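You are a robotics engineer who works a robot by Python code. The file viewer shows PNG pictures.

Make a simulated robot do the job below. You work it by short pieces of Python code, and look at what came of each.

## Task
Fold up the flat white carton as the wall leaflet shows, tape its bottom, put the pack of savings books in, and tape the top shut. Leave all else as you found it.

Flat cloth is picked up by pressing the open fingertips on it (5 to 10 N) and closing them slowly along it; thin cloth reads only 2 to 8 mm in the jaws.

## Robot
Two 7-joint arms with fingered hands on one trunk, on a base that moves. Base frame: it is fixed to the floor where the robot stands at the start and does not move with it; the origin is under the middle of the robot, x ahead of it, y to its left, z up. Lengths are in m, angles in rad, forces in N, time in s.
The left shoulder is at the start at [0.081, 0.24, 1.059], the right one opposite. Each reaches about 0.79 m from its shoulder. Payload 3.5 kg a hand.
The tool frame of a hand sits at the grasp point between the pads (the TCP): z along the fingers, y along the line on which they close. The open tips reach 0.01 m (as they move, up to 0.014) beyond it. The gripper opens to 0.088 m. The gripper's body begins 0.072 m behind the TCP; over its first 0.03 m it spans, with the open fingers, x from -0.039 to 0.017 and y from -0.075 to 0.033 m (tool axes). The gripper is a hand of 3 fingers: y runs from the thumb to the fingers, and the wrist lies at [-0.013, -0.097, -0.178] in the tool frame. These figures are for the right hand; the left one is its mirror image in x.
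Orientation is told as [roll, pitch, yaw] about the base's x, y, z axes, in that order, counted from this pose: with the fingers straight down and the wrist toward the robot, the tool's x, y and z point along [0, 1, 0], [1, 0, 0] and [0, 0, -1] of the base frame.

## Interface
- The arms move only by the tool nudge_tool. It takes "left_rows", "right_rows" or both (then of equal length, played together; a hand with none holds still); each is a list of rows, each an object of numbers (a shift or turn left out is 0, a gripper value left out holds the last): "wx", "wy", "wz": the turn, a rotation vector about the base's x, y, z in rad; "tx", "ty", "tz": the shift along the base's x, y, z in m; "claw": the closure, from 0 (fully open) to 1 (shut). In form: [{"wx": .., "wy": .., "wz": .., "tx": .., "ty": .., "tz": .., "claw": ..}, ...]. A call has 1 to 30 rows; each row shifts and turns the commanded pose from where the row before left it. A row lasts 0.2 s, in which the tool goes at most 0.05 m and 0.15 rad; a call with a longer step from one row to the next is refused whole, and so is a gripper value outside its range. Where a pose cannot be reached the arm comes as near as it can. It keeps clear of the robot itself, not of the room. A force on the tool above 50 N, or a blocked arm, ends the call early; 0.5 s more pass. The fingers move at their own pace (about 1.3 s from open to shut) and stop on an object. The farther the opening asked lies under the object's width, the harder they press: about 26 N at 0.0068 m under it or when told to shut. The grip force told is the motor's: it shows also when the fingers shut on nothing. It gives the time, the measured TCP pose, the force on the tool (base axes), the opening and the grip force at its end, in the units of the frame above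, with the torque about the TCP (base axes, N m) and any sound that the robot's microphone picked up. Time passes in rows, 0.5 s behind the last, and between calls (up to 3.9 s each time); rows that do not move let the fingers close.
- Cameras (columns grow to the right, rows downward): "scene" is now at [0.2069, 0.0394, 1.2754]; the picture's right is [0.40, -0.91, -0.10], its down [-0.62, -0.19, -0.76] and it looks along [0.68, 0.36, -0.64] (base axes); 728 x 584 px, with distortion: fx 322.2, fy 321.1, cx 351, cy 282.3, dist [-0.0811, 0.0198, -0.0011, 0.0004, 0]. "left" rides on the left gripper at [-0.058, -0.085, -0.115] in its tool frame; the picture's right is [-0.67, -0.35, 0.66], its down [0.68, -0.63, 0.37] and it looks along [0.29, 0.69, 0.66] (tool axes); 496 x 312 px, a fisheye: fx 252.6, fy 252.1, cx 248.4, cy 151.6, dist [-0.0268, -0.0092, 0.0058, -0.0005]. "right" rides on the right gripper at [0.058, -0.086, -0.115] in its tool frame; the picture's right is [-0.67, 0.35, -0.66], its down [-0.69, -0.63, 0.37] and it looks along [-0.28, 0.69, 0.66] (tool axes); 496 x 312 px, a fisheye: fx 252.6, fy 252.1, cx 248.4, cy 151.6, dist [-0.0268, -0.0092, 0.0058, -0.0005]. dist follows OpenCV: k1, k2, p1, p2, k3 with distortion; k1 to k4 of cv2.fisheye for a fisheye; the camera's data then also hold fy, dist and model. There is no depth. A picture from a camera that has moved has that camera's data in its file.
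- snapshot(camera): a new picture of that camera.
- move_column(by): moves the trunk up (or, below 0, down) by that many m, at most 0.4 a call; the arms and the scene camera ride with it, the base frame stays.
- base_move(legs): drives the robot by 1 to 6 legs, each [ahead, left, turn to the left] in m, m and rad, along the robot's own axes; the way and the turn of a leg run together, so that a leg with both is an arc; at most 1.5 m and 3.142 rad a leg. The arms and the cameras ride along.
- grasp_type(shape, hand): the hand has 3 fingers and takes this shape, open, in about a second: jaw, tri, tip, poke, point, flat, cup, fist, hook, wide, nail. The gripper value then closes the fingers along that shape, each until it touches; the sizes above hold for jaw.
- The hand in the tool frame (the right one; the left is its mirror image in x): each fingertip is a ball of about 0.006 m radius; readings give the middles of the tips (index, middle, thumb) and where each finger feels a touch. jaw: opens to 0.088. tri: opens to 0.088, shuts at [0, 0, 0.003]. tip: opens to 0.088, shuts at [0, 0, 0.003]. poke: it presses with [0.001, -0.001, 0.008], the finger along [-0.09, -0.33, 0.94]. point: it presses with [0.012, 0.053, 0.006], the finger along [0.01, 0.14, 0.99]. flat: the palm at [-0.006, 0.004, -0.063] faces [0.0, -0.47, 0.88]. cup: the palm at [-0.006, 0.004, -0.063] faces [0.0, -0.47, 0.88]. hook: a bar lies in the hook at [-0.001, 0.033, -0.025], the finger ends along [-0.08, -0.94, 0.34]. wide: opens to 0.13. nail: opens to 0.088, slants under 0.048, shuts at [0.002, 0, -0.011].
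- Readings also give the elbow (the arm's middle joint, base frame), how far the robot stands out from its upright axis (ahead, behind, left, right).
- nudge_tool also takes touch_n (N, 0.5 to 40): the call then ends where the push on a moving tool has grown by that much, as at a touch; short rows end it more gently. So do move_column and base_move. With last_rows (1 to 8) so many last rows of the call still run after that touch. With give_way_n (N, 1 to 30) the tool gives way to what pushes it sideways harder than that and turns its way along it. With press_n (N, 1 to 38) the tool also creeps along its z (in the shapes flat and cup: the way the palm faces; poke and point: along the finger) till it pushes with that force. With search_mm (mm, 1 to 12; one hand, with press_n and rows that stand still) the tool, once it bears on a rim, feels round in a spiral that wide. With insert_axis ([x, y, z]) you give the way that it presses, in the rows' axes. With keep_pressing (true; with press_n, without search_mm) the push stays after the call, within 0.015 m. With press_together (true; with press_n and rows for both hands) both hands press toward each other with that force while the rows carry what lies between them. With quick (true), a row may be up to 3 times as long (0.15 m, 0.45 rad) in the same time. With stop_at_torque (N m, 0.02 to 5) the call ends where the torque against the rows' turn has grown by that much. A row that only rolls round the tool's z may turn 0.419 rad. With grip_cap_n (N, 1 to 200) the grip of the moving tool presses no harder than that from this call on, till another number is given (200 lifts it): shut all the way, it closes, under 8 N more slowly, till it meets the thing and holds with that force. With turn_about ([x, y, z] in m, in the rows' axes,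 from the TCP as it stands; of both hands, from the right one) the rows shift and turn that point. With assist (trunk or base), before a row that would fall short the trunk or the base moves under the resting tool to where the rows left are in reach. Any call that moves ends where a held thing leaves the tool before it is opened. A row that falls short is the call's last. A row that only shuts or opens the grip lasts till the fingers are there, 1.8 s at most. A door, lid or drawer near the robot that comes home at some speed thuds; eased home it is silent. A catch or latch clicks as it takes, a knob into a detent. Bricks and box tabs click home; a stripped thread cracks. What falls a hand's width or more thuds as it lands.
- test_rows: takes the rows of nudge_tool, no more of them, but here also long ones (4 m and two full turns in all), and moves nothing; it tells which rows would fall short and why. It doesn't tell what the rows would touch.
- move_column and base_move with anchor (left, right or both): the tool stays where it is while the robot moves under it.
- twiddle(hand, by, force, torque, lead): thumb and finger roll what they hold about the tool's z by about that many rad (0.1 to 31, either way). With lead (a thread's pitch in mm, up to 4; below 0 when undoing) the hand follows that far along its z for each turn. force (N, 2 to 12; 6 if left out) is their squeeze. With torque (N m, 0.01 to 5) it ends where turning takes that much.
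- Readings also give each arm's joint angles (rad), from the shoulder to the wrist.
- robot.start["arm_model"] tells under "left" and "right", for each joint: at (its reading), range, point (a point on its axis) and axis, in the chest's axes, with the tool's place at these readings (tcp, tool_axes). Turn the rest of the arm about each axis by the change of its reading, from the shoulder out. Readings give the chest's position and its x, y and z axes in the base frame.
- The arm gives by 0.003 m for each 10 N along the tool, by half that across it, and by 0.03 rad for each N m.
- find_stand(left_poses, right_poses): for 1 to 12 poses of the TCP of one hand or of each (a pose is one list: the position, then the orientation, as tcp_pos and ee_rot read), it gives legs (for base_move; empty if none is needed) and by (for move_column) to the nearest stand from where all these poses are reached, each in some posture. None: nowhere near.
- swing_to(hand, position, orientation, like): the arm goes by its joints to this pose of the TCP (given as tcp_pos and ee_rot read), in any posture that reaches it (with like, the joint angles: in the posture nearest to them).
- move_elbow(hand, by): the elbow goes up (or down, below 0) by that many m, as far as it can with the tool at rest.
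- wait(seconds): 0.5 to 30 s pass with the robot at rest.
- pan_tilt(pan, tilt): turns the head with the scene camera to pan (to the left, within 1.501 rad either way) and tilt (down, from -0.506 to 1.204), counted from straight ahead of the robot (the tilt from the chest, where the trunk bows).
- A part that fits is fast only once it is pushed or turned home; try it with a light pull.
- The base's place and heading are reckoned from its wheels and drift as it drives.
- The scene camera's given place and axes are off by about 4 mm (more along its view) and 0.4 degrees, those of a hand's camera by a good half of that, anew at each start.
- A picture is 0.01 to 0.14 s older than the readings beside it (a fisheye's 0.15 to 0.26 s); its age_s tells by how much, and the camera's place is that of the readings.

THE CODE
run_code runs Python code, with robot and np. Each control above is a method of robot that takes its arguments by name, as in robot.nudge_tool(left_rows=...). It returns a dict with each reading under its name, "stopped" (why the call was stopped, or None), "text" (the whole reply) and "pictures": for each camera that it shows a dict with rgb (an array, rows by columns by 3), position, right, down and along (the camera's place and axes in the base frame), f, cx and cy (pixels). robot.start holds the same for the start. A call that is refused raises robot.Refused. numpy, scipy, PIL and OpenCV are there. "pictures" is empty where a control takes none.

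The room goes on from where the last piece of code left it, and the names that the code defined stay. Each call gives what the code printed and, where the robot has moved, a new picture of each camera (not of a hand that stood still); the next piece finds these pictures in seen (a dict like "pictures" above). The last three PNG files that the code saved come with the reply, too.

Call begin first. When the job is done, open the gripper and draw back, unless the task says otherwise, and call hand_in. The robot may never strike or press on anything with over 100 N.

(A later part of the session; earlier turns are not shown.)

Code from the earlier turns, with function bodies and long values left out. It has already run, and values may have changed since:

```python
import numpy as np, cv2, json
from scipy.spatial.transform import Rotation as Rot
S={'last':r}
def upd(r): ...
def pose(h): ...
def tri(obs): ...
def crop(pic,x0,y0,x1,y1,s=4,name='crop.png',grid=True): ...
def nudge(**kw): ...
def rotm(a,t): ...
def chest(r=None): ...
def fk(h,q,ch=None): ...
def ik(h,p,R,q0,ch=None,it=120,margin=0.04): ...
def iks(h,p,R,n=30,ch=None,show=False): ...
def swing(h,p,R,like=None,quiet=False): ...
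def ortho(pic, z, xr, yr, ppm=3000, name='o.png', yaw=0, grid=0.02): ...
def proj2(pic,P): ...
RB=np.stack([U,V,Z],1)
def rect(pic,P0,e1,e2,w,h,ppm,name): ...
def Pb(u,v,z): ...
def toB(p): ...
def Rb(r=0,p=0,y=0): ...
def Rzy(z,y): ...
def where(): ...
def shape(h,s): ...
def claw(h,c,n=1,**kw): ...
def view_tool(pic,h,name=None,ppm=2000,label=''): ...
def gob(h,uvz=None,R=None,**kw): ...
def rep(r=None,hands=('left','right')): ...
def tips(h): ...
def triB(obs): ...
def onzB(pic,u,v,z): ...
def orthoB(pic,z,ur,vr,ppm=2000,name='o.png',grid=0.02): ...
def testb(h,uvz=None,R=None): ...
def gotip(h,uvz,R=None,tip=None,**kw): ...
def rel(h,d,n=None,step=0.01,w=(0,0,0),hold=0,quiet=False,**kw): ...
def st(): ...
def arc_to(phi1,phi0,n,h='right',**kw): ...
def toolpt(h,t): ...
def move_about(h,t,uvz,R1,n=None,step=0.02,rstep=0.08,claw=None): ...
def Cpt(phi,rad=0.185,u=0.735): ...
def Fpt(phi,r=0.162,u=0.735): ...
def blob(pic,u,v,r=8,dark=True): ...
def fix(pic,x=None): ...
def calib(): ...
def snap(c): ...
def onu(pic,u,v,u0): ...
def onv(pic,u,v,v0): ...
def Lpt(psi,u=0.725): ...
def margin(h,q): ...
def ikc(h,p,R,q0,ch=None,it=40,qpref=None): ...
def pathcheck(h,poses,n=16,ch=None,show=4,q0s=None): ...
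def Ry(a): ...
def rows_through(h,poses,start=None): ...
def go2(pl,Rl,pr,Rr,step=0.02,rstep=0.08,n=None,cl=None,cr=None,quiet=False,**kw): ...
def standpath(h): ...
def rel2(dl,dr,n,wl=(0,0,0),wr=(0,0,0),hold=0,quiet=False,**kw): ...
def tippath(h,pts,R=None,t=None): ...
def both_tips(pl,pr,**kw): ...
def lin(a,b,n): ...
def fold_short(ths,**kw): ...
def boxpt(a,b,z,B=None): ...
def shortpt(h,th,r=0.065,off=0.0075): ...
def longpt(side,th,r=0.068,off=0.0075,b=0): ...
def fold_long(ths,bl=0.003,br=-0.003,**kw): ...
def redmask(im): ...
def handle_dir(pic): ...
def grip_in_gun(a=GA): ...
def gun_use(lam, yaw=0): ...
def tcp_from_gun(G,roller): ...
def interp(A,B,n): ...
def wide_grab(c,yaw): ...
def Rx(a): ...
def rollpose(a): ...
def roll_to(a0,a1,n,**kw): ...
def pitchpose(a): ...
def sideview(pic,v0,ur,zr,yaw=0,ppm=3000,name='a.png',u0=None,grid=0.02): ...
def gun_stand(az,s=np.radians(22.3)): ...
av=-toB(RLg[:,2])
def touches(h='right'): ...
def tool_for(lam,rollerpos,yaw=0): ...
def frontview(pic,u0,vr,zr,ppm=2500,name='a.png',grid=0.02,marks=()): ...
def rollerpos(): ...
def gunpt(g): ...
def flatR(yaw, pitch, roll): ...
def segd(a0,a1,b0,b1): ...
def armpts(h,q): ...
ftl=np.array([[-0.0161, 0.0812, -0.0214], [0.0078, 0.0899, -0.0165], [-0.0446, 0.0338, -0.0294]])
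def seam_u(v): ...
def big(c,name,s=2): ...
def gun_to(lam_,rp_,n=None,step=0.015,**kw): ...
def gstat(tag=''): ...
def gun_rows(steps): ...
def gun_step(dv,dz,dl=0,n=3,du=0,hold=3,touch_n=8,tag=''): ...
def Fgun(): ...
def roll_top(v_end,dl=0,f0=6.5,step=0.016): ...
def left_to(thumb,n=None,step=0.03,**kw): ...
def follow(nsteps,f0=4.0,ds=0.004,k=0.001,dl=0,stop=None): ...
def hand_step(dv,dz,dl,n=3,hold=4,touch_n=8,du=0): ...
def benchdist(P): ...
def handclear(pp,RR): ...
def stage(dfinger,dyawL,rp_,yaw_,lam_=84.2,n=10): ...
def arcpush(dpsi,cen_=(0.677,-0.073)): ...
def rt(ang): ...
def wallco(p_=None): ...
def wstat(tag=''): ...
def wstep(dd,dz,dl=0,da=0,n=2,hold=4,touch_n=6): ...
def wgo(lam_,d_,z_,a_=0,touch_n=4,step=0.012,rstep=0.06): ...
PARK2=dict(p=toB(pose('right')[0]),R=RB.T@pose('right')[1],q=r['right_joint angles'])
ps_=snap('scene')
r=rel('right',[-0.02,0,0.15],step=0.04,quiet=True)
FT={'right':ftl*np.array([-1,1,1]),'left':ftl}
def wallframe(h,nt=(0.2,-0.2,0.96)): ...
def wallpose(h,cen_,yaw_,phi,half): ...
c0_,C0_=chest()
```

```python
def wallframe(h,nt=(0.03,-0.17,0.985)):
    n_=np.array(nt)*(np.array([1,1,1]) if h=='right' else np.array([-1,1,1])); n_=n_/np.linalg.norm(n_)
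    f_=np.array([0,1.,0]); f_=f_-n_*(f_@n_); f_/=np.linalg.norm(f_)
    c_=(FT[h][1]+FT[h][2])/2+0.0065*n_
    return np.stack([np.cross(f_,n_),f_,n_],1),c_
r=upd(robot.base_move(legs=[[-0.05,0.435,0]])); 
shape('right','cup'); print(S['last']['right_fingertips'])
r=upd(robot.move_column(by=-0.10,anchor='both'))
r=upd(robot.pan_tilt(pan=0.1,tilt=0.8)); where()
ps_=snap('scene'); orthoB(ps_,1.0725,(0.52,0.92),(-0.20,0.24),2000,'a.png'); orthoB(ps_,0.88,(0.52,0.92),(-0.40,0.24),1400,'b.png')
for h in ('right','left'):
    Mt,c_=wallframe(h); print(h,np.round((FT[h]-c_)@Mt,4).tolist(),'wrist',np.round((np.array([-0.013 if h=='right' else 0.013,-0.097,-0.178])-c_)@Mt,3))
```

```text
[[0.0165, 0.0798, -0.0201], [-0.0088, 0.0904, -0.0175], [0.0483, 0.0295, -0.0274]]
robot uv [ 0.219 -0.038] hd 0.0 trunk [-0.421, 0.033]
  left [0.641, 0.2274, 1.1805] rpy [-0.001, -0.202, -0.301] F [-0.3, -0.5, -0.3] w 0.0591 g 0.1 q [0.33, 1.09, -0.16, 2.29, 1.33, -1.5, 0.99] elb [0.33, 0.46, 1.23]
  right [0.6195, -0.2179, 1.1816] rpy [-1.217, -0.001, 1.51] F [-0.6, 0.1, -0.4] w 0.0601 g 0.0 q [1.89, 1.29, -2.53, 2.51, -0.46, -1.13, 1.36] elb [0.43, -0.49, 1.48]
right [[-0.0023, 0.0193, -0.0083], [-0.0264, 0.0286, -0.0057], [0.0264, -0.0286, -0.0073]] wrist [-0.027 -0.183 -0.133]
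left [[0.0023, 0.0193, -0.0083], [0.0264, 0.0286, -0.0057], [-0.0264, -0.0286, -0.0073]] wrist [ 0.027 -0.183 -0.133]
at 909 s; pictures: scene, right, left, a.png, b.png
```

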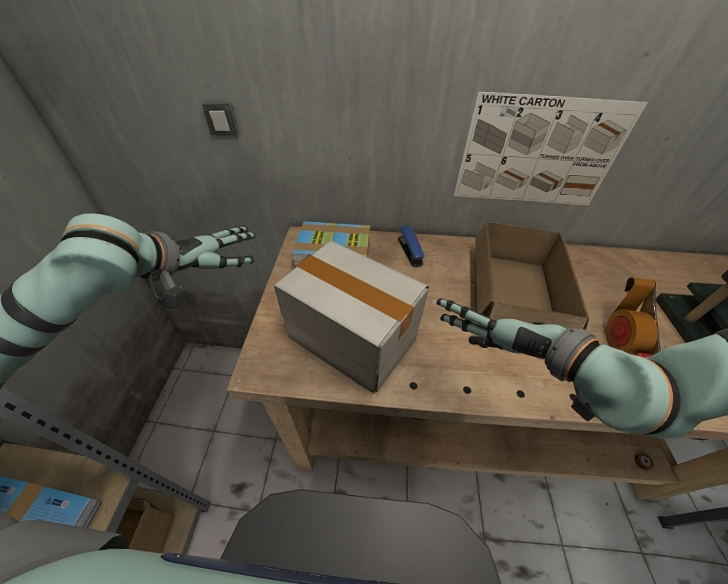

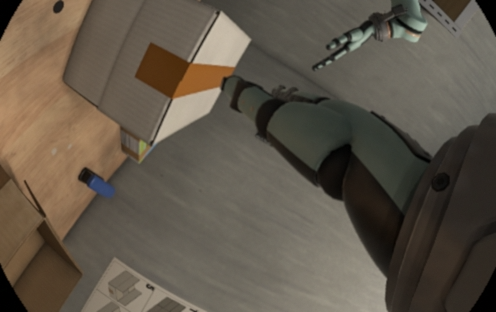

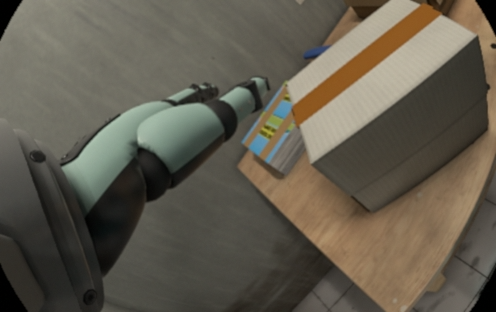

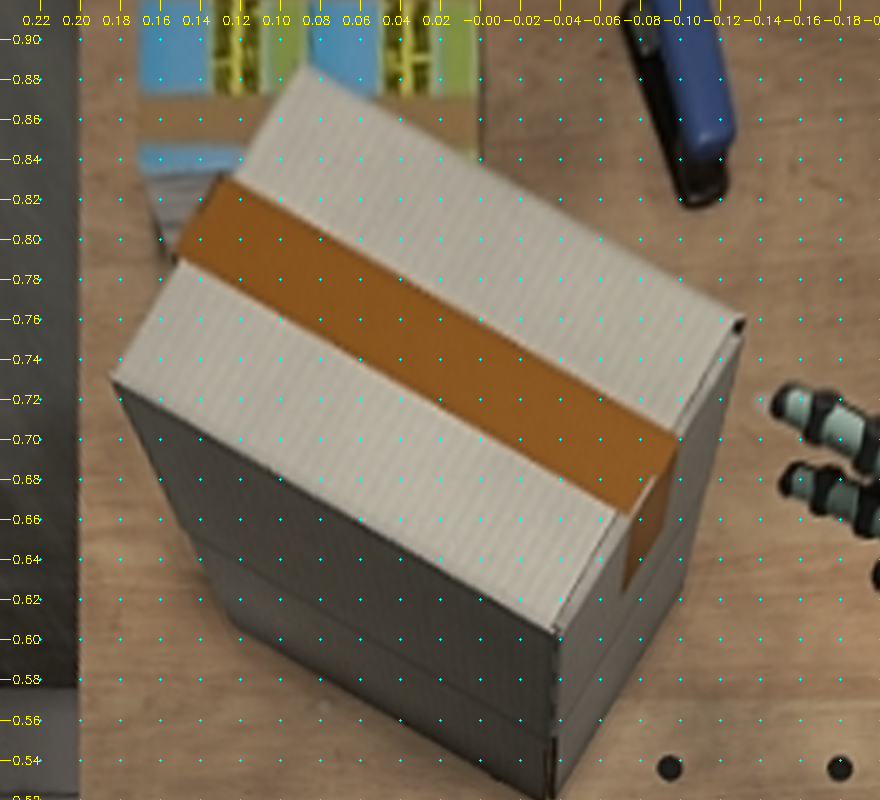

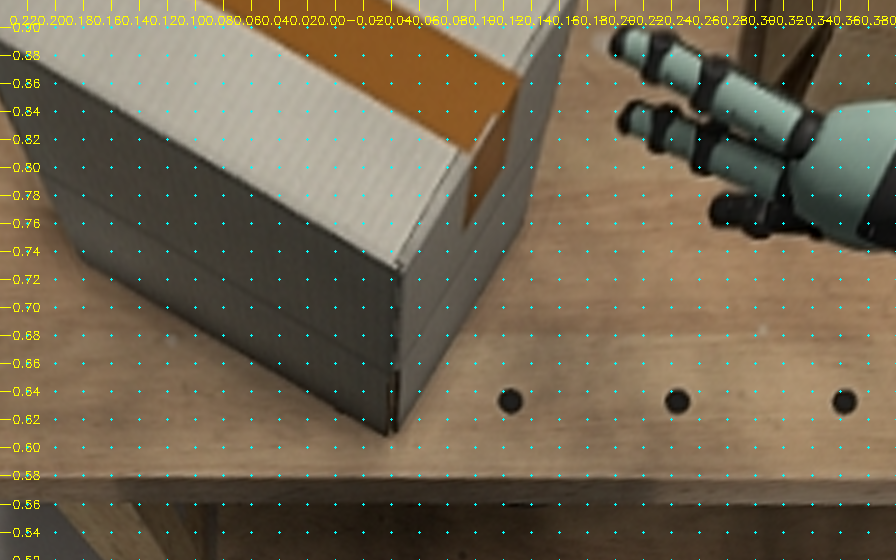

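```python
shape('left','cup'); print(S['last']['left_fingertips'])
FT={'right':np.array(S['last']['right_fingertips']),'left':np.array(S['last']['left_fingertips'])}
for h in ('right','left'):
    Mt,c_=wallframe(h); print(h,np.round((FT[h]-c_)@Mt,4).tolist())
BC=np.array([0.746,0.025,1.02]); BY=-0.523
c0_,C0_=chest(); ch_=(c0_+np.array([0,0,-0.10]),C0_)
sol={}
for h in ('right','left'):
    ps=[wallpose(h,BC+[0,0,0.05],BY,0,0.17),wallpose(h,BC,BY,0,0.16),wallpose(h,BC,BY,0,0.13),wallpose(h,(0.745,0.0,1.08),-0.25,0,0.13),wallpose(h,(0.75,-0.02,1.08),0,0,0.13)]+[wallpose(h,(0.75,-0.02,1.08),0,p_,0.13) for p_ in (0.4,0.8,1.2,1.57)]+[wallpose(h,(0.75,-0.02,0.97),0,1.57,0.13)]
    sol[h]=pathcheck(h,ps,n=20,ch=ch_,show=4)
```

```text
[[-0.0155, 0.0831, -0.0227], [0.0077, 0.0922, -0.02], [-0.0453, 0.0343, -0.0292]]
right [[-0.0024, 0.0196, -0.0091], [-0.0265, 0.0289, -0.0064], [0.0265, -0.0289, -0.0066]]
left [[0.0034, 0.0199, -0.0081], [0.0266, 0.0292, -0.0077], [-0.0266, -0.0292, -0.0053]]
right 10 / 10 m 0.32 [-0.13, 0.11, -0.59, 2.18, -0.47, -0.66, 2.32] -> [1.08, 0.87, -1.11, 1.36, 2.39, -1.24, 2.34] elb [ 0.21 -0.29  0.95] [ 0.48 -0.44  1.19]
right 10 / 10 m 0.30 [0.82, 0.74, -1.52, 2.21, -0.2, -1.75, -2.49] -> [1.58, 0.88, -1.97, 1.36, -0.5, 0.88, -1.83] elb [ 0.45 -0.43  1.1 ] [ 0.51 -0.41  1.3 ]
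right 10 / 10 m 0.17 [-0.28, -0.15, -0.46, 2.17, -0.13, -0.49, 1.67] -> [0.99, 0.81, -0.93, 1.36, 2.29, -1.37, 2.43] elb [ 0.17 -0.21  0.96] [ 0.48 -0.43  1.16]
right 10 / 10 m 0.12 [0.18, 0.48, -0.88, 2.19, 2.02, 1.08, -0.73] -> [1.24, 0.92, -1.4, 1.37, 2.57, -1.08, 2.19] elb [ 0.3  -0.39  0.98] [ 0.49 -0.44  1.23]
left 10 / 10 m 0.47 [1.23, 0.81, -1.99, 0.74, -1.9, -1.58, -0.21] -> [1.54, 0.94, -1.92, 1.35, -0.57, 0.94, -1.86] elb [0.5  0.35 1.2 ] [0.5  0.36 1.3 ]
left 10 / 10 m 0.34 [1.06, 0.84, -1.47, 0.74, -0.12, 1.47, 2.2] -> [1.0, 0.88, -0.98, 1.35, 2.37, -1.36, 2.36] elb [0.48 0.37 1.17] [0.47 0.38 1.18]
left 10 / 10 m 0.17 [0.75, 0.42, 0.18, 0.73, 2.38, -1.82, 0.54] -> [0.79, 0.65, -0.48, 1.34, 2.13, -1.76, 2.59] elb [0.46 0.31 1.08] [0.46 0.35 1.11]
left 6 / 10 m 0.22 [0.85, 0.75, -0.8, 0.74, -0.77, 1.47, 2.44] -> [0.75, 1.2, -1.03, 2.03, 0.46, -0.25, 2.78] elb [0.46 0.36 1.13] [0.39 0.46 1.18]
at 910 s; pictures: scene
```

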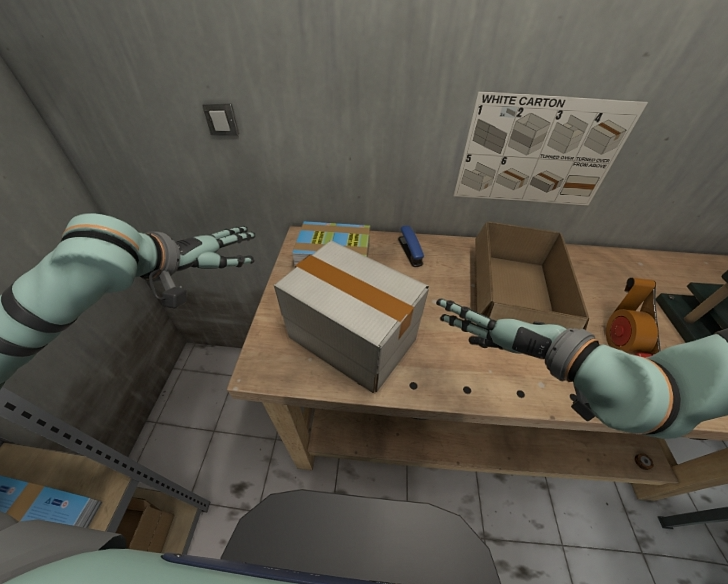

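```python
r=gob('right',(0.66,-0.36,1.24),None,step=0.04)
pp,RR=wallpose('right',BC,BY,0,0.17)
r=swing('right',Pb(0.66,-0.30,1.22),RR,like=[-0.13,0.11,-0.59,2.18,-0.47,-0.66,2.32],quiet=True); rep(r,('right',))
pp,RR=wallpose('left',BC+[0,0,0.15],BY,0,0.18)
rows=rows_through('left',interp(pose('left'),(pp,RR),16)[-16:]); t_=robot.test_rows(left_rows=rows)['text']; print(t_)
if t_.startswith('every'): r=nudge(left_rows=rows); rep(r,('left',))
```

```text
t 911.6 stopped: None
  right [0.658, -0.3583, 1.2403] rpy [-1.215, -0.003, 1.508] F [-0.1, 0.1, 0.4] M [0.01, -0.03, 0.01] w 0.0601 g 0.1 q [1.85, 1.91, -2.25, 2.24, -1.68, -0.24, 2.01] elb [0.26, -0.56, 1.45]
t 915.2 stopped: None
  right [0.6595, -0.3003, 1.2193] rpy [1.538, -0.002, -0.691] F [-0.1, -0.1, 0.2] M [-0.02, -0.04, 0.02] w 0.0601 g 0.0 q [1.0, 1.61, -1.64, 2.32, 1.96, 1.11, 0.43] elb [0.33, -0.56, 1.39]
every row is in reach
left fingertips at the last pose, as now bent (base frame): [[0.829, 0.28, 1.166], [0.838, 0.275, 1.142], [0.783, 0.296, 1.195]]
t 918.9 stopped: None
  left [0.7709, 0.1859, 1.1511] rpy [-1.542, 0.001, -0.352] F [-0.3, -0.2, -0.1] M [-0.02, -0.01, -0.03] w 0.0591 g 0.0 q [0.75, 0.53, -0.06, 0.71, 2.6, -1.72, 0.45] elb [0.46, 0.33, 1.18]
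at 919 s; pictures: scene, right, left
```

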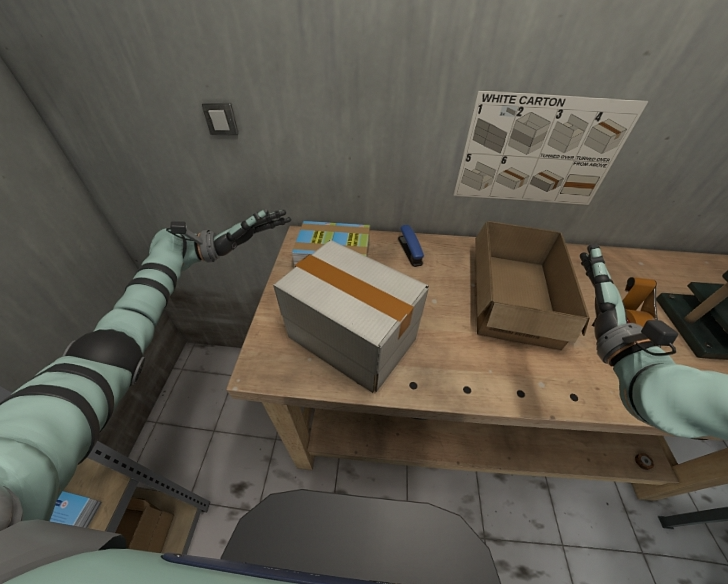

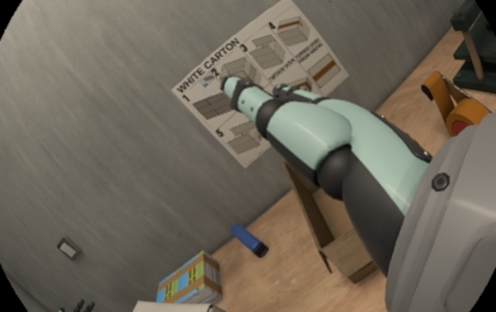

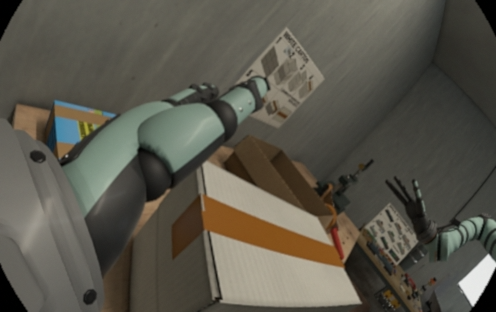

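```python
r=upd(robot.move_column(by=-0.09)); rep(r)
def both_to(PL,PR,n=None,step=0.03,rstep=0.1,hold=0,**kw):
    if n is None:
        n=1
        for h,P_ in (('left',PL),('right',PR)):
            pa_,Ra_=pose(h); n=max(n,int(np.ceil(np.linalg.norm(P_[0]-pa_)/step)),int(np.ceil(np.linalg.norm(Rot.from_matrix(P_[1]@Ra_.T).as_rotvec())/rstep)))
    rl=rows_through('left',interp(pose('left'),PL,n)[-n:])+[{'tx':0.}]*hold; rr=rows_through('right',interp(pose('right'),PR,n)[-n:])+[{'tx':0.}]*hold
    t_=robot.test_rows(left_rows=rl,right_rows=rr)['text']
    if not t_.startswith('every'): print(t_); return None
    r_=nudge(left_rows=rl,right_rows=rr,**kw); rep(r_); return r_
both_to(wallpose('left',BC,BY,0,0.17),wallpose('right',BC,BY,0,0.21))
both_to(wallpose('left',BC,BY,0,0.155),wallpose('right',BC,BY,0,0.155),step=0.02)
```

```text
t 920.6 stopped: None
  left [0.7713, 0.1845, 1.0611] rpy [-1.54, 0.002, -0.351] F [-0.2, 0.0, 0.3] M [0.02, -0.04, -0.03] w 0.0591 g 0.1 q [0.72, 0.49, 0.1, 0.84, 2.47, -1.76, 0.56] elb [0.46, 0.32, 1.08]
  right [0.6597, -0.2998, 1.1309] rpy [1.542, 0.004, -0.691] F [-0.0, -0.4, 0.3] M [0.01, -0.06, 0.0] w 0.0601 g 0.1 q [0.58, 1.63, -1.13, 2.37, 2.04, 1.02, 0.35] elb [0.31, -0.57, 1.27]
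t 923.5 stopped: None
  left [0.7661, 0.1783, 0.9995] rpy [-1.54, 0.002, -0.351] F [-0.3, 0.5, 0.8] M [0.02, -0.03, 0.0] w 0.0591 g 0.0 q [0.75, 0.44, 0.11, 0.61, 2.46, -1.82, 0.37] elb [0.47, 0.31, 1.07]
  right [0.6051, -0.1057, 1.0007] rpy [1.538, -0.001, -0.695] F [0.8, -0.3, 1.0] M [-0.03, -0.03, 0.01] w 0.0601 g 0.0 q [0.41, 0.78, -1.29, 2.17, 1.71, 1.41, -0.34] elb [0.36, -0.45, 1.04]
t 924.7 stopped: None
  left [0.7592, 0.1653, 1.0008] rpy [-1.54, 0.002, -0.351] F [0.2, -0.4, 1.3] M [0.01, -0.03, 0.0] w 0.0591 g 0.0 q [0.68, 0.41, 0.1, 0.74, 2.43, -1.76, 0.4] elb [0.45, 0.31, 1.06]
  right [0.6321, -0.0592, 1.0024] rpy [1.537, -0.003, -0.697] F [0.9, 0.2, 0.7] M [-0.03, -0.01, -0.03] w 0.0601 g 0.1 q [0.48, 0.61, -1.27, 2.05, 1.77, 1.41, -0.41] elb [0.38, -0.41, 1.02]
at 925 s; pictures: scene, right, left
```

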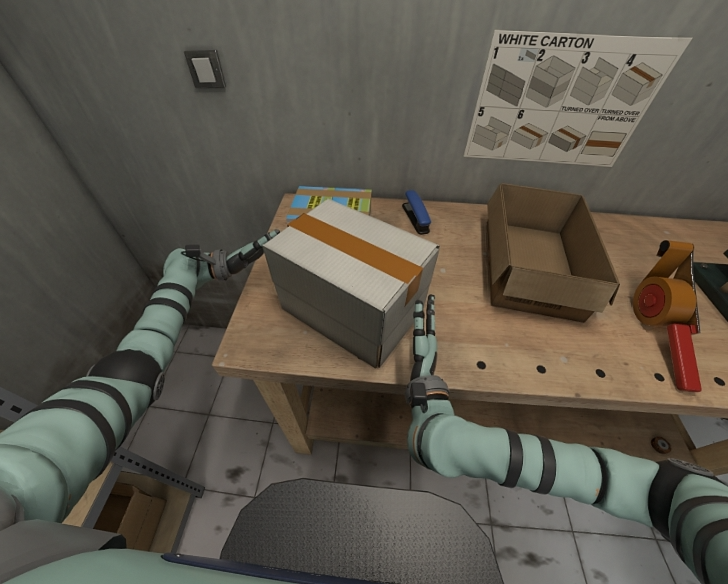

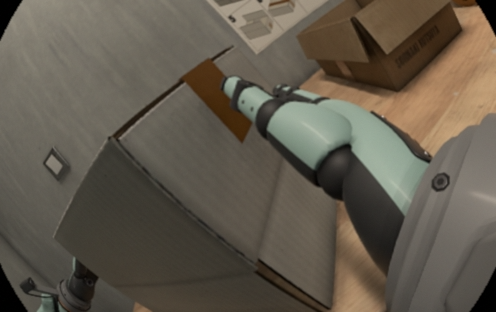

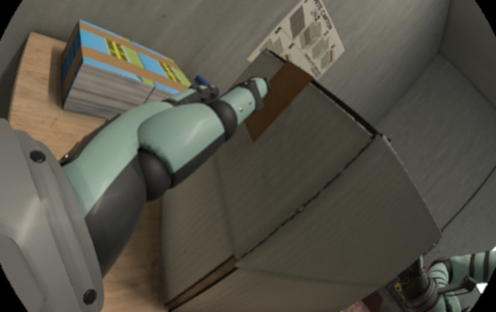

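```python
def sq(yaw_):
    r_=S['last']; b_=rotm([0,0,1],yaw_)@np.array([0,1.,0]); o=[]
    for h in ('left','right'):
        m=r_.get(h+'_mean force'); F=toB(m if m is not None else r_[h+'_force']); o.append((round(F@b_,1),round(F[2],1)))
    print('squeeze (along, up)',o,touches('left'),touches('right')); return (o[0][0]-o[1][0])/2
def both_rel(dl,dr,n=2,hold=3,**kw):
    mk=lambda d: [dict(zip(('tx','ty','tz'),[float(x) for x in RB@np.array(d)/n]))]*n+[{'tx':0.}]*hold
    return nudge(left_rows=mk(dl),right_rows=mk(dr),**kw)
bb=rotm([0,0,1],BY)@np.array([0,1.,0]); HALF=0.155
both_rel(-bb*0.02,bb*0.02,n=5,touch_n=4); HALF-=0.02; sq(BY)
for i in range(8):
    both_rel(-bb*0.002,bb*0.002,n=1,touch_n=6); HALF-=0.002
    if sq(BY)>3.8: break
print(HALF); rep()
```

```text
squeeze (along, up) [(np.float64(-0.1), np.float64(-0.1)), (np.float64(0.1), np.float64(-0.5))] [] []
squeeze (along, up) [(np.float64(1.7), np.float64(-0.4)), (np.float64(-2.0), np.float64(0.4))] ['left_touch: [-, -, [-0.0495, 0.0343, -0.0221]]'] ['right_touch: [-, -, [0.0497, 0.0351, -0.0225]]']
squeeze (along, up) [(np.float64(5.7), np.float64(-0.5)), (np.float64(-5.6), np.float64(0.6))] ['left_touch: [-, -, [-0.0484, 0.035, -0.0228]]'] ['right_touch: [-, -, [0.0487, 0.0353, -0.0221]]']
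0.131
t 929.0 stopped: None
  left [0.7482, 0.1462, 1.0011] rpy [-1.553, -0.004, -0.35] F [4.2, 5.1, -0.6] M [-0.25, 0.16, 0.21] w 0.0591 g 0.0 q [0.61, 0.38, 0.09, 0.89, 2.4, -1.69, 0.43] elb [0.44, 0.3, 1.04]
  right [0.6443, -0.0393, 1.0007] rpy [1.546, 0.0, -0.701] F [-3.8, -4.4, 0.7] M [0.24, -0.16, -0.22] w 0.0601 g 0.1 q [0.51, 0.54, -1.26, 1.98, 1.78, 1.41, -0.42] elb [0.39, -0.39, 1.02]
  >> left_mean force: [2.38, 5.2, -0.52]
  >> left_touch: [-, -, [-0.0484, 0.035, -0.0228]]
  >> right_mean force: [-1.97, -5.22, 0.63]
  >> right_touch: [-, -, [0.0487, 0.0353, -0.0221]]
at 929 s; pictures: scene, right, left
```

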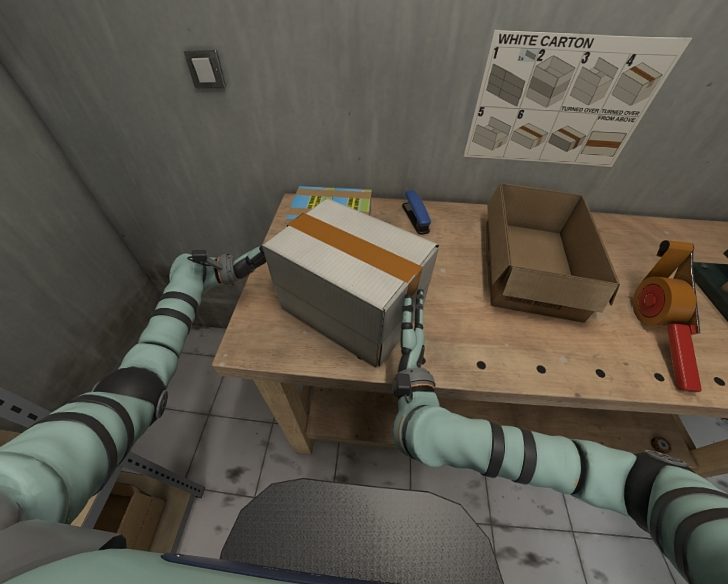

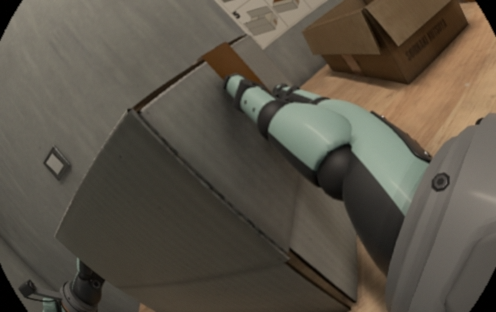

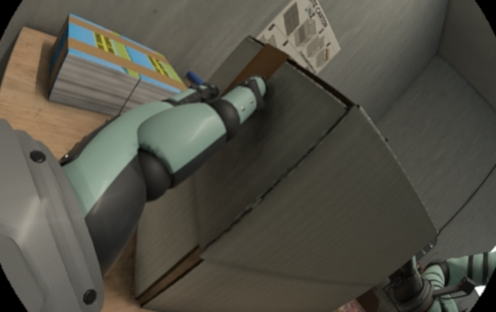

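```python
def rock(ang,yaw_,back=0.0):
    rws={}
    b_=rotm([0,0,1],yaw_)@np.array([0,1.,0])
    for h in ('left','right'):
        nw=b_*(1 if h=='right' else -1); T_=toolpt(h,FT[h][2]); M_=toolpt(h,FT[h][1]); d_=M_-T_; d_-=nw*(d_@nw); d_/=np.linalg.norm(d_)
        axis_=RB@np.cross(d_,nw); rws[h]=move_about(h,FT[h][2],T_-nw*back,rotm(axis_,ang)@pose(h)[1],n=3)+[{'tx':0.}]*3
    return nudge(left_rows=rws['left'],right_rows=rws['right'],touch_n=8)
rock(0.05,BY); sq(BY)
rock(0.04,BY); sq(BY)
```

```text
squeeze (along, up) [(np.float64(7.6), np.float64(-0.4)), (np.float64(-7.5), np.float64(0.4))] ['left_touch: [-, -, [-0.0496, 0.0353, -0.021]]'] ['right_touch: [-, -, [0.0487, 0.0334, -0.0219]]']
squeeze (along, up) [(np.float64(8.6), np.float64(-0.3)), (np.float64(-8.9), np.float64(0.3))] ['left_touch: [-, [0.0085, 0.0915, -0.0163], [-0.0492, 0.0333, -0.0206]]'] ['right_touch: [-, [-0.0078, 0.0923, -0.0156], [0.0492, 0.0329, -0.0213]]']
at 932 s; pictures: scene, right, left
```

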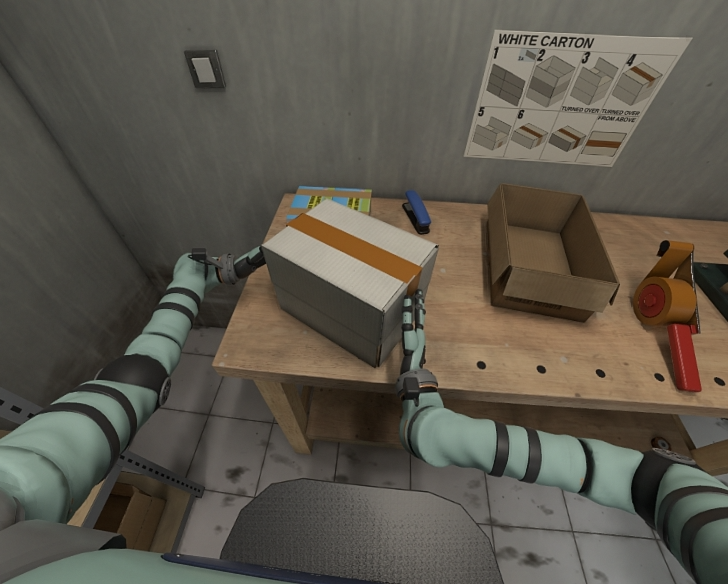

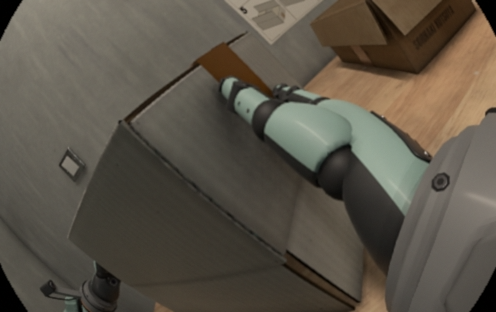

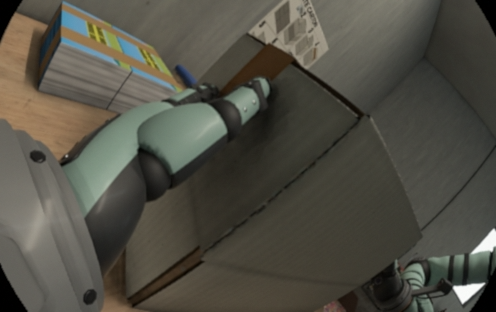

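```python
rock(0.03,BY,back=0.001); sq(BY)
def rigid_rows(cen0,cen1,w,n):
    """bench-frame rigid motion of both hands about the point cen0 -> cen1, rotation vector w"""
    out={}
    for h in ('left','right'):
        pp,RR=pose(h); ps=[]
        for i in range(1,n+1):
            Ri=Rot.from_rotvec(RB@np.array(w)*i/n).as_matrix(); ci=Pb(*(np.array(cen0)+(np.array(cen1)-np.array(cen0))*i/n))
            ps.append((ci+Ri@(pp-Pb(*cen0)),Ri@RR))
        out[h]=rows_through(h,ps)
    return out
def rigid(cen0,cen1,w=(0,0,0),n=10,hold=2,**kw):
    rw=rigid_rows(cen0,cen1,w,n); rl=rw['left']+[{'tx':0.}]*hold; rr=rw['right']+[{'tx':0.}]*hold
    t_=robot.test_rows(left_rows=rl,right_rows=rr)['text']
    if not t_.startswith('every'): print(t_); return None
    r_=nudge(left_rows=rl,right_rows=rr,**kw); rep(r_); return r_
C1=np.array([0.746,0.025,1.08])
if rigid(BC,C1,n=8):
    sq(BY)
    C2=np.array([0.755,-0.01,1.08])
    if rigid(C1,C2,(0,0,-BY),n=16): sq(0)
```

```text
squeeze (along, up) [(np.float64(7.1), np.float64(-0.4)), (np.float64(-7.0), np.float64(0.1))] ['left_touch: [-, [0.0072, 0.0929, -0.0167], [-0.0488, 0.0334, -0.0212]]'] ['right_touch: [[0.0162, 0.0819, -0.0178], [-0.0085, 0.0927, -0.0174], [0.0492, 0.0335, -0.021]]']
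t 936.6 stopped: None
  left [0.7484, 0.149, 1.0627] rpy [-1.617, 0.005, -0.418] F [3.9, 7.2, -0.7] M [0.05, 0.0, 0.77] w 0.0585 g 0.1 q [0.64, 0.43, 0.08, 1.0, 2.49, -1.74, 0.63] elb [0.44, 0.31, 1.05]
  right [0.6416, -0.0387, 1.0627] rpy [1.62, 0.01, -0.631] F [-4.8, -8.2, 0.2] M [-0.06, 0.06, -0.74] w 0.058 g 0.1 q [0.58, 0.61, -1.23, 2.14, 1.86, 1.4, -0.44] elb [0.41, -0.41, 1.04]
  >> left_mean force: [3.05, 7.27, -0.73]
  >> left_touch: [-, [0.0087, 0.092, -0.0171], -]
  >> right_mean force: [-3.26, -7.28, -0.89]
  >> right_touch: [-, [-0.0088, 0.0918, -0.0167], -]
squeeze (along, up) [(np.float64(7.9), np.float64(-0.7)), (np.float64(-8.0), np.float64(-0.9))] ['left_touch: [-, [0.0087, 0.092, -0.0171], -]'] ['right_touch: [-, [-0.0088, 0.0918, -0.0167], -]']
t 941.0 stopped: None
  left [0.6921, 0.097, 1.0621] rpy [-1.62, 0.01, 0.104] F [0.3, 8.5, -0.8] M [0.11, 0.05, 0.76] w 0.0598 g 0.0 q [0.14, 0.2, 0.07, 1.85, 1.73, -0.98, 0.78] elb [0.3, 0.27, 0.96]
  right [0.696, -0.1207, 1.0607] rpy [1.624, 0.011, -0.108] F [0.2, -8.7, -1.4] M [-0.05, 0.02, -0.75] w 0.0598 g 0.1 q [0.72, 1.03, -1.16, 1.88, 1.47, 0.44, 1.0] elb [0.42, -0.5, 1.14]
  >> left_mean force: [-1.04, 7.34, -0.21]
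  >> left_touch: [-, [0.0075, 0.0934, -0.0181], -]
  >> right_mean force: [0.96, -8.11, -0.57]
  >> right_touch: [-, [-0.0087, 0.0898, -0.0149], -]
squeeze (along, up) [(np.float64(7.4), np.float64(-0.2)), (np.float64(-8.2), np.float64(-0.6))] ['left_touch: [-, [0.0075, 0.0934, -0.0181], -]'] ['right_touch: [-, [-0.0087, 0.0898, -0.0149], -]']
at 941 s; pictures: scene, right, left
```

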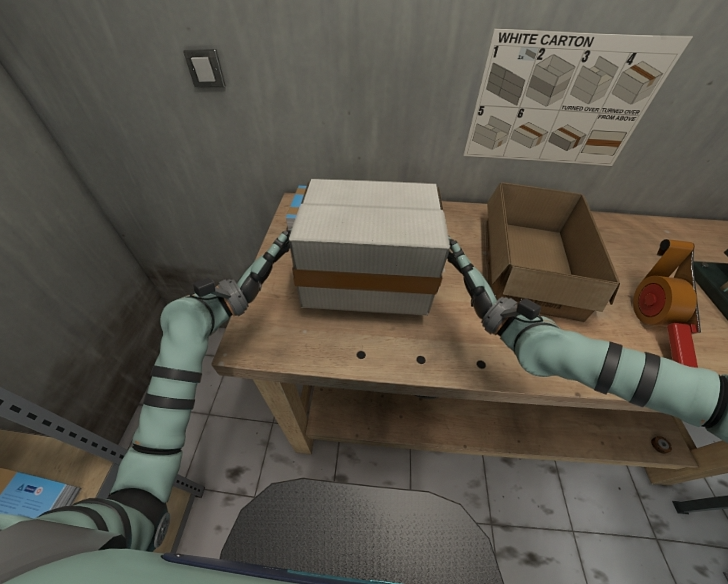

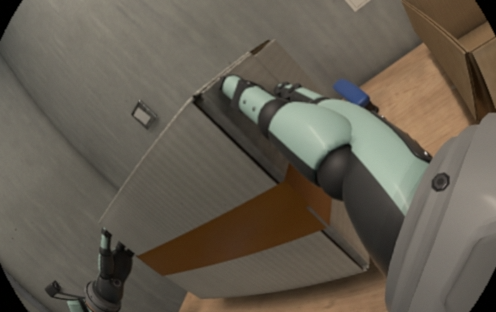

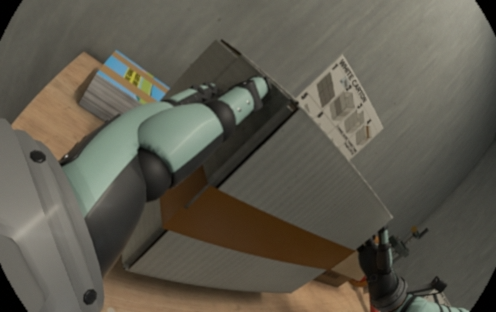

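```python
print(np.round(tips('left'),4),np.round(tips('right'),4))
pr=snap('right'); pl=snap('left'); ps_=snap('scene')
for nm,px in [('top',(196,97)),('bot',(366,268))]: print('R',nm,onv(pr,*px,-0.141))
for nm,px in [('top',(298,106)),('bot',(124,265))]: print('L',nm,onv(pl,*px,0.121))
for nm,px,v_ in [('topL',(290,238),0.121),('botL',(299,308),0.121),('topR',(447,249),-0.141),('botR',(429,317),-0.141),('flapL',(311,180),0.121),('hingeL',(301,206),0.121)]: print('S',nm,onv(ps_,*px,v_))
crop(ps_,270,160,470,340,5,'b.png')
```

```text
[[0.7726 0.131  1.0768]
 [0.7817 0.1271 1.0525]
 [0.723  0.1312 1.1055]] [[ 0.7761 -0.1537  1.0751]
 [ 0.7847 -0.1475  1.0497]
 [ 0.7273 -0.1552  1.1029]]
R top [ 0.7165 -0.141   1.1201]
R bot [ 0.7051 -0.141   0.9356]
L top [0.7008 0.121  1.1167]
L bot [0.7046 0.121  0.928 ]
S topL [0.7072 0.121  1.1103]
S botL [0.6826 0.121  0.9523]
S topR [ 0.7314 -0.141   1.0866]
S botR [ 0.7188 -0.141   0.9067]
S flapL [0.8925 0.121  1.1086]
S hingeL [0.7959 0.121  1.1118]
at 941 s; pictures: b.png
```

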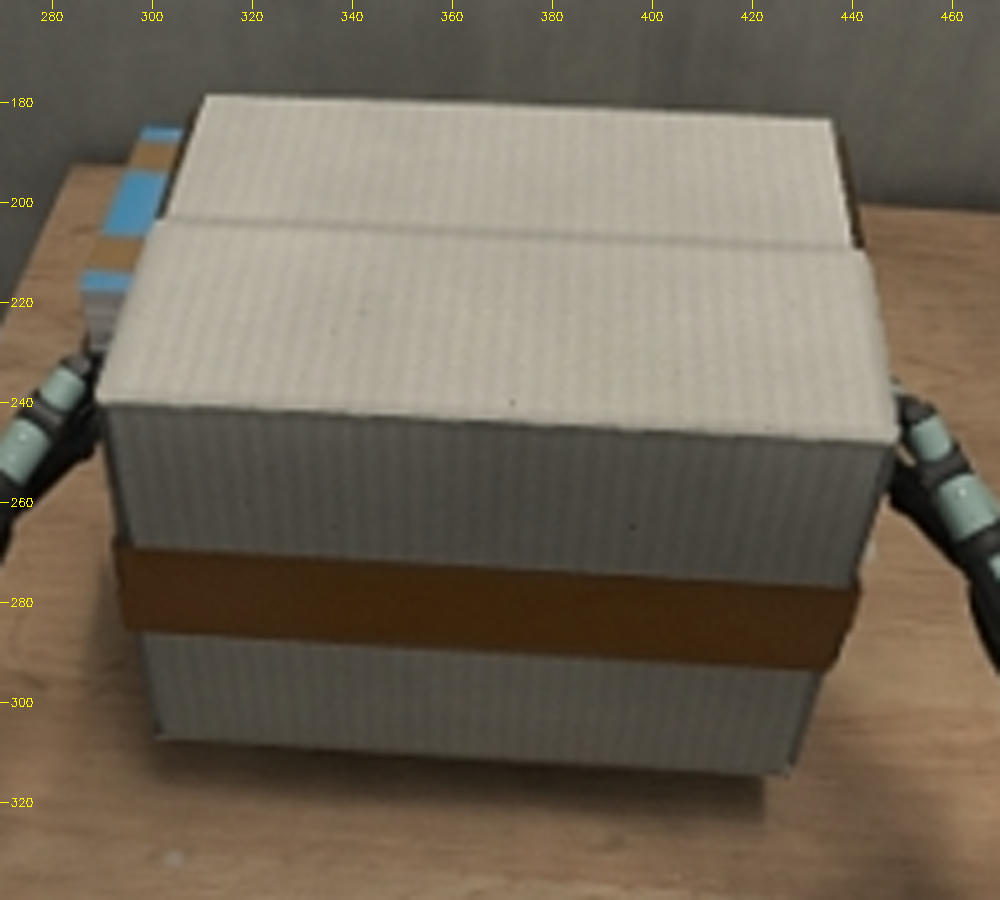

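```python
r=both_rel([-0.03,0.03,-0.03],[-0.03,0.03,-0.03],n=6,hold=2); sq(0)
for i in range(8):
    r=both_rel([0,0,-0.004],[0,0,-0.004],n=1,hold=3,touch_n=4); sq(0)
    fz=(toB(r['left_mean force'])[2]+toB(r['right_mean force'])[2]) if 'left_mean force' in r else 1
    if fz>0.3: break
print(np.round(tips('left'),4),np.round(tips('right'),4))
```

```text
squeeze (along, up) [(np.float64(6.7), np.float64(-1.5)), (np.float64(-6.5), np.float64(-0.2))] ['left_touch: [-, [0.0084, 0.0927, -0.0168], -]'] ['right_touch: [-, [-0.008, 0.0931, -0.0176], [0.0491, 0.0342, -0.0207]]']
squeeze (along, up) [(np.float64(7.7), np.float64(-1.1)), (np.float64(-7.6), np.float64(0.1))] ['left_touch: [-, [0.0075, 0.091, -0.0153], -]'] ['right_touch: [-, [-0.0081, 0.0924, -0.0172], [0.0483, 0.0354, -0.0225]]']
squeeze (along, up) [(np.float64(6.0), np.float64(-0.7)), (np.float64(-6.0), np.float64(-0.8))] ['left_touch: [-, [0.0084, 0.0928, -0.0192], -]'] ['right_touch: [-, [-0.0083, 0.0919, -0.0161], -]']
squeeze (along, up) [(np.float64(7.0), np.float64(0.1)), (np.float64(-6.9), np.float64(-0.3))] ['left_touch: [-, [0.0086, 0.0915, -0.0162], -]'] ['right_touch: [-, [-0.0084, 0.0919, -0.0169], -]']
squeeze (along, up) [(np.float64(7.2), np.float64(-0.1)), (np.float64(-7.4), np.float64(-0.3))] ['left_touch: [-, [0.0089, 0.0912, -0.0164], -]'] ['right_touch: [-, [-0.008, 0.0913, -0.0165], [0.0491, 0.0328, -0.0221]]']
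squeeze (along, up) [(np.float64(7.5), np.float64(0.9)), (np.float64(-7.4), np.float64(-0.3))] ['left_touch: [-, [0.0067, 0.0922, -0.0159], -]'] ['right_touch: [-, [-0.0074, 0.0907, -0.017], [0.0502, 0.0336, -0.0226]]']
[[0.7414 0.1616 1.028 ]
 [0.7508 0.1565 1.005 ]
 [0.6917 0.1621 1.0564]] [[ 0.7481 -0.1201  1.0277]
 [ 0.7574 -0.1176  1.0035]
 [ 0.6986 -0.1235  1.056 ]]
at 950 s; pictures: scene, right, left
```

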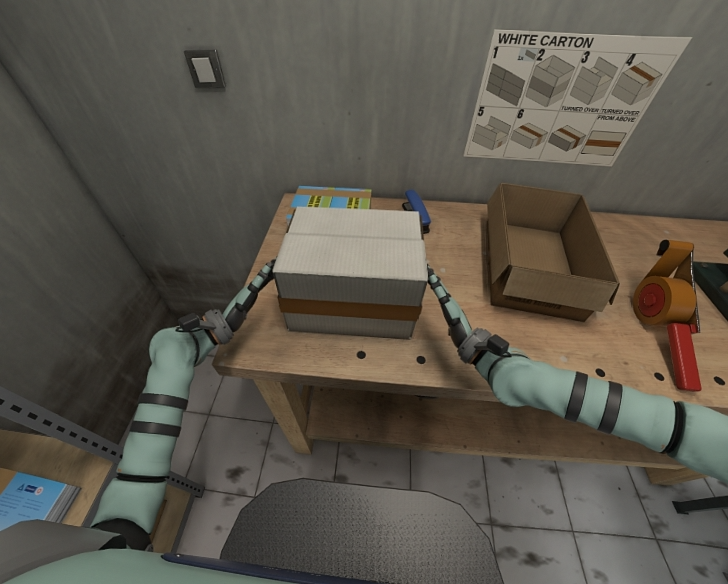

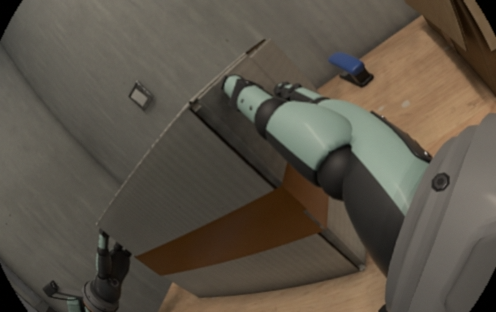

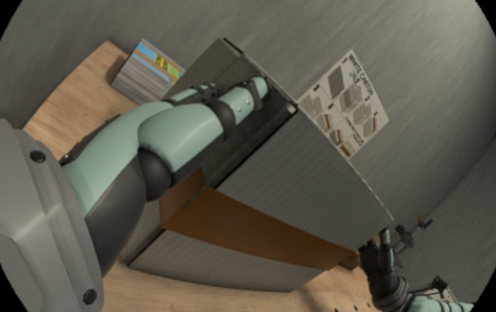

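```python
r=both_rel([0,0,-0.003],[0,0,-0.003],n=1,hold=2,touch_n=4); sq(0)
r=both_rel([0,0.018,0],[0,-0.018,0],n=6,hold=2); sq(0)
ps_=snap('scene'); orthoB(ps_,1.061,(0.60,0.92),(-0.16,0.22),2200,'a.png')
```

```text
squeeze (along, up) [(np.float64(7.5), np.float64(2.6)), (np.float64(-7.7), np.float64(2.6))] ['left_touch: [-, [0.0087, 0.0899, -0.0134], -]'] ['right_touch: [-, [-0.0077, 0.0908, -0.0152], [0.0477, 0.0336, -0.0207]]']
squeeze (along, up) [(np.float64(0.1), np.float64(-0.1)), (np.float64(-0.1), np.float64(-0.1))] [] []
at 953 s; pictures: scene, right, left, a.png
```

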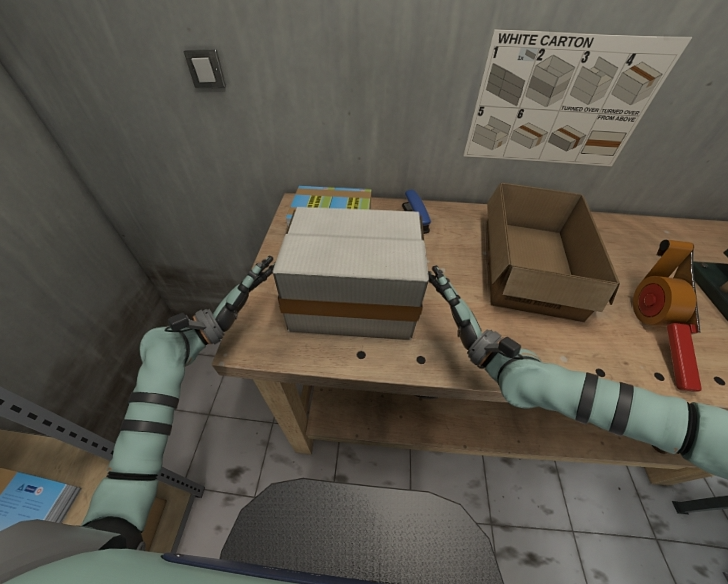

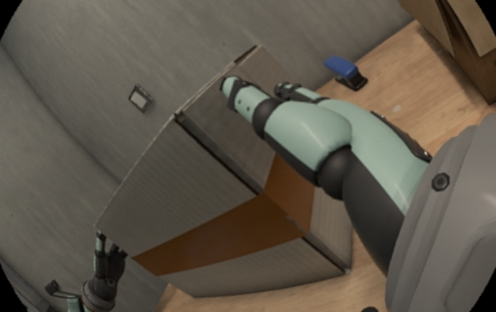

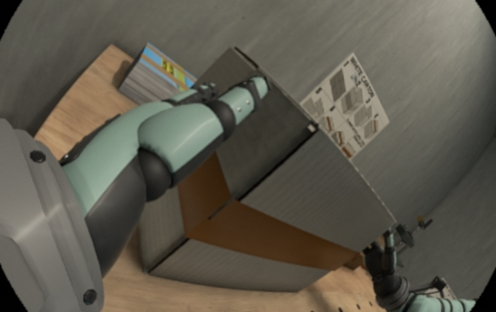

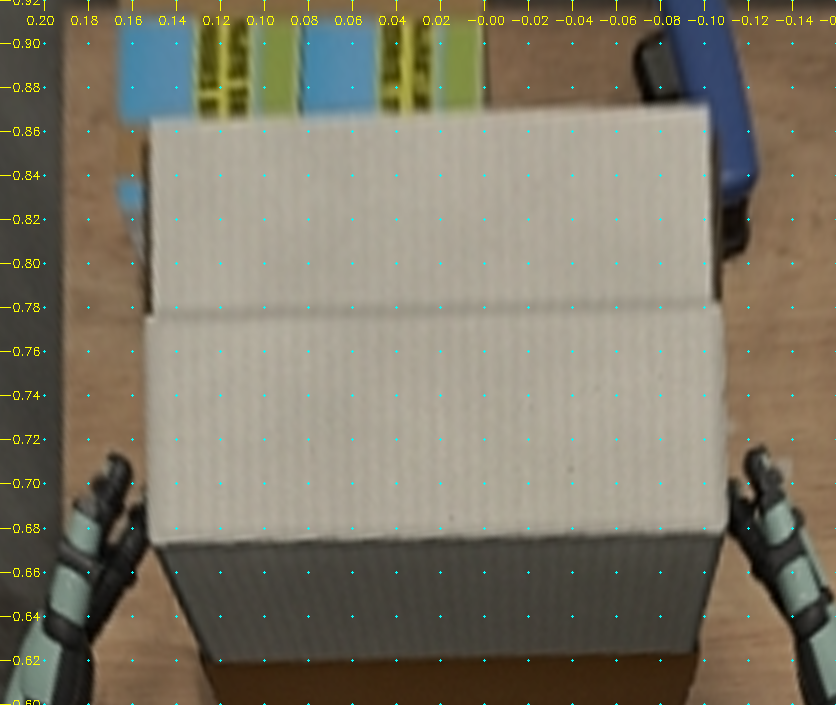

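```python
RAX={}
for h,sg in (('left',-1),('right',1)):
    RAX[h]=rotm(RB@np.array([0,1.,0]),0.12)@rotm([0,0,1],sg*0.22)@pose(h)[1]
def axle(pL,pR,n=None,step=0.02,hold=2,**kw):
    n=n or max(1,int(np.ceil(max(np.linalg.norm(toolpt('left',FT['left'][1])-pL),np.linalg.norm(toolpt('right',FT['right'][1])-pR))/step)))
    rl=move_about('left',FT['left'][1],np.array(pL),RAX['left'],n=n)+[{'tx':0.}]*hold; rr=move_about('right',FT['right'][1],np.array(pR),RAX['right'],n=n)+[{'tx':0.}]*hold
    t_=robot.test_rows(left_rows=rl,right_rows=rr)['text']
    if not t_.startswith('every'): print(t_); return None
    return nudge(left_rows=rl,right_rows=rr,**kw)
r=axle((0.800,0.172,0.970),(0.806,-0.132,0.970),n=8); rep(r)
print(np.round(tips('left'),4),np.round(tips('right'),4))
r=both_rel([0,-0.013,0],[0,0.013,0],n=4,touch_n=3); sq(0)
for i in range(6):
    r=both_rel([0,-0.0015,0],[0,0.0015,0],n=1,touch_n=4,hold=4)
    if sq(0)>2.4: break
print(np.round(tips('left'),4),np.round(tips('right'),4))
```

```text
t 955.6 stopped: None
  left [0.7077, 0.1623, 0.9903] rpy [-1.637, 0.122, -0.122] F [-0.1, -0.6, -0.5] M [0.04, -0.03, 0.0] w 0.0601 g 0.0 q [0.28, 0.39, 0.08, 1.35, 2.27, -1.32, 0.57] elb [0.34, 0.32, 0.99]
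  right [0.716, -0.1283, 0.9886] rpy [1.634, 0.126, 0.115] F [-0.5, -0.3, -1.0] M [0.01, -0.02, 0.01] w 0.0603 g 0.0 q [0.99, 0.93, -1.6, 1.46, 0.78, 0.77, 1.76] elb [0.47, -0.46, 1.16]
  >> left_mean force: [-0.12, 0.03, -0.12]
  >> right_mean force: [-0.14, -0.16, 0.09]
[[0.7948 0.1775 0.9952]
 [0.7987 0.1692 0.9706]
 [0.7502 0.1889 1.0291]] [[ 0.8026 -0.1428  0.9931]
 [ 0.8051 -0.1345  0.9688]
 [ 0.7576 -0.1561  1.0277]]
squeeze (along, up) [(np.float64(0.3), np.float64(-0.1)), (np.float64(-0.1), np.float64(-0.1))] [] []
squeeze (along, up) [(np.float64(0.5), np.float64(0.1)), (np.float64(0.1), np.float64(0.3))] ['left_touch: [-, [0.0076, 0.0934, -0.0147], -]'] []
squeeze (along, up) [(np.float64(0.9), np.float64(0.2)), (np.float64(-0.5), np.float64(-0.2))] ['left_touch: [-, [0.0085, 0.0921, -0.0145], -]'] ['right_touch: [-, [-0.0083, 0.0931, -0.015], -]']
squeeze (along, up) [(np.float64(1.8), np.float64(-0.3)), (np.float64(-1.7), np.float64(0.0))] ['left_touch: [-, [0.0088, 0.0934, -0.017], -]'] ['right_touch: [-, [-0.008, 0.0916, -0.0135], -]']
squeeze (along, up) [(np.float64(2.4), np.float64(0.2)), (np.float64(-2.0), np.float64(0.4))] ['left_touch: [-, [0.0083, 0.0932, -0.0167], -]'] ['right_touch: [-, [-0.0086, 0.0925, -0.0169], -]']
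squeeze (along, up) [(np.float64(3.0), np.float64(0.1)), (np.float64(-3.2), np.float64(-0.0))] ['left_touch: [-, [0.0086, 0.0915, -0.016], -]'] ['right_touch: [-, [-0.0078, 0.0919, -0.0157], -]']
[[0.7961 0.1588 0.9948]
 [0.8006 0.1523 0.9697]
 [0.7514 0.1698 1.0287]] [[ 0.8031 -0.1211  0.994 ]
 [ 0.809  -0.1164  0.9687]
 [ 0.758  -0.134   1.0285]]
at 966 s; pictures: scene, right, left
```

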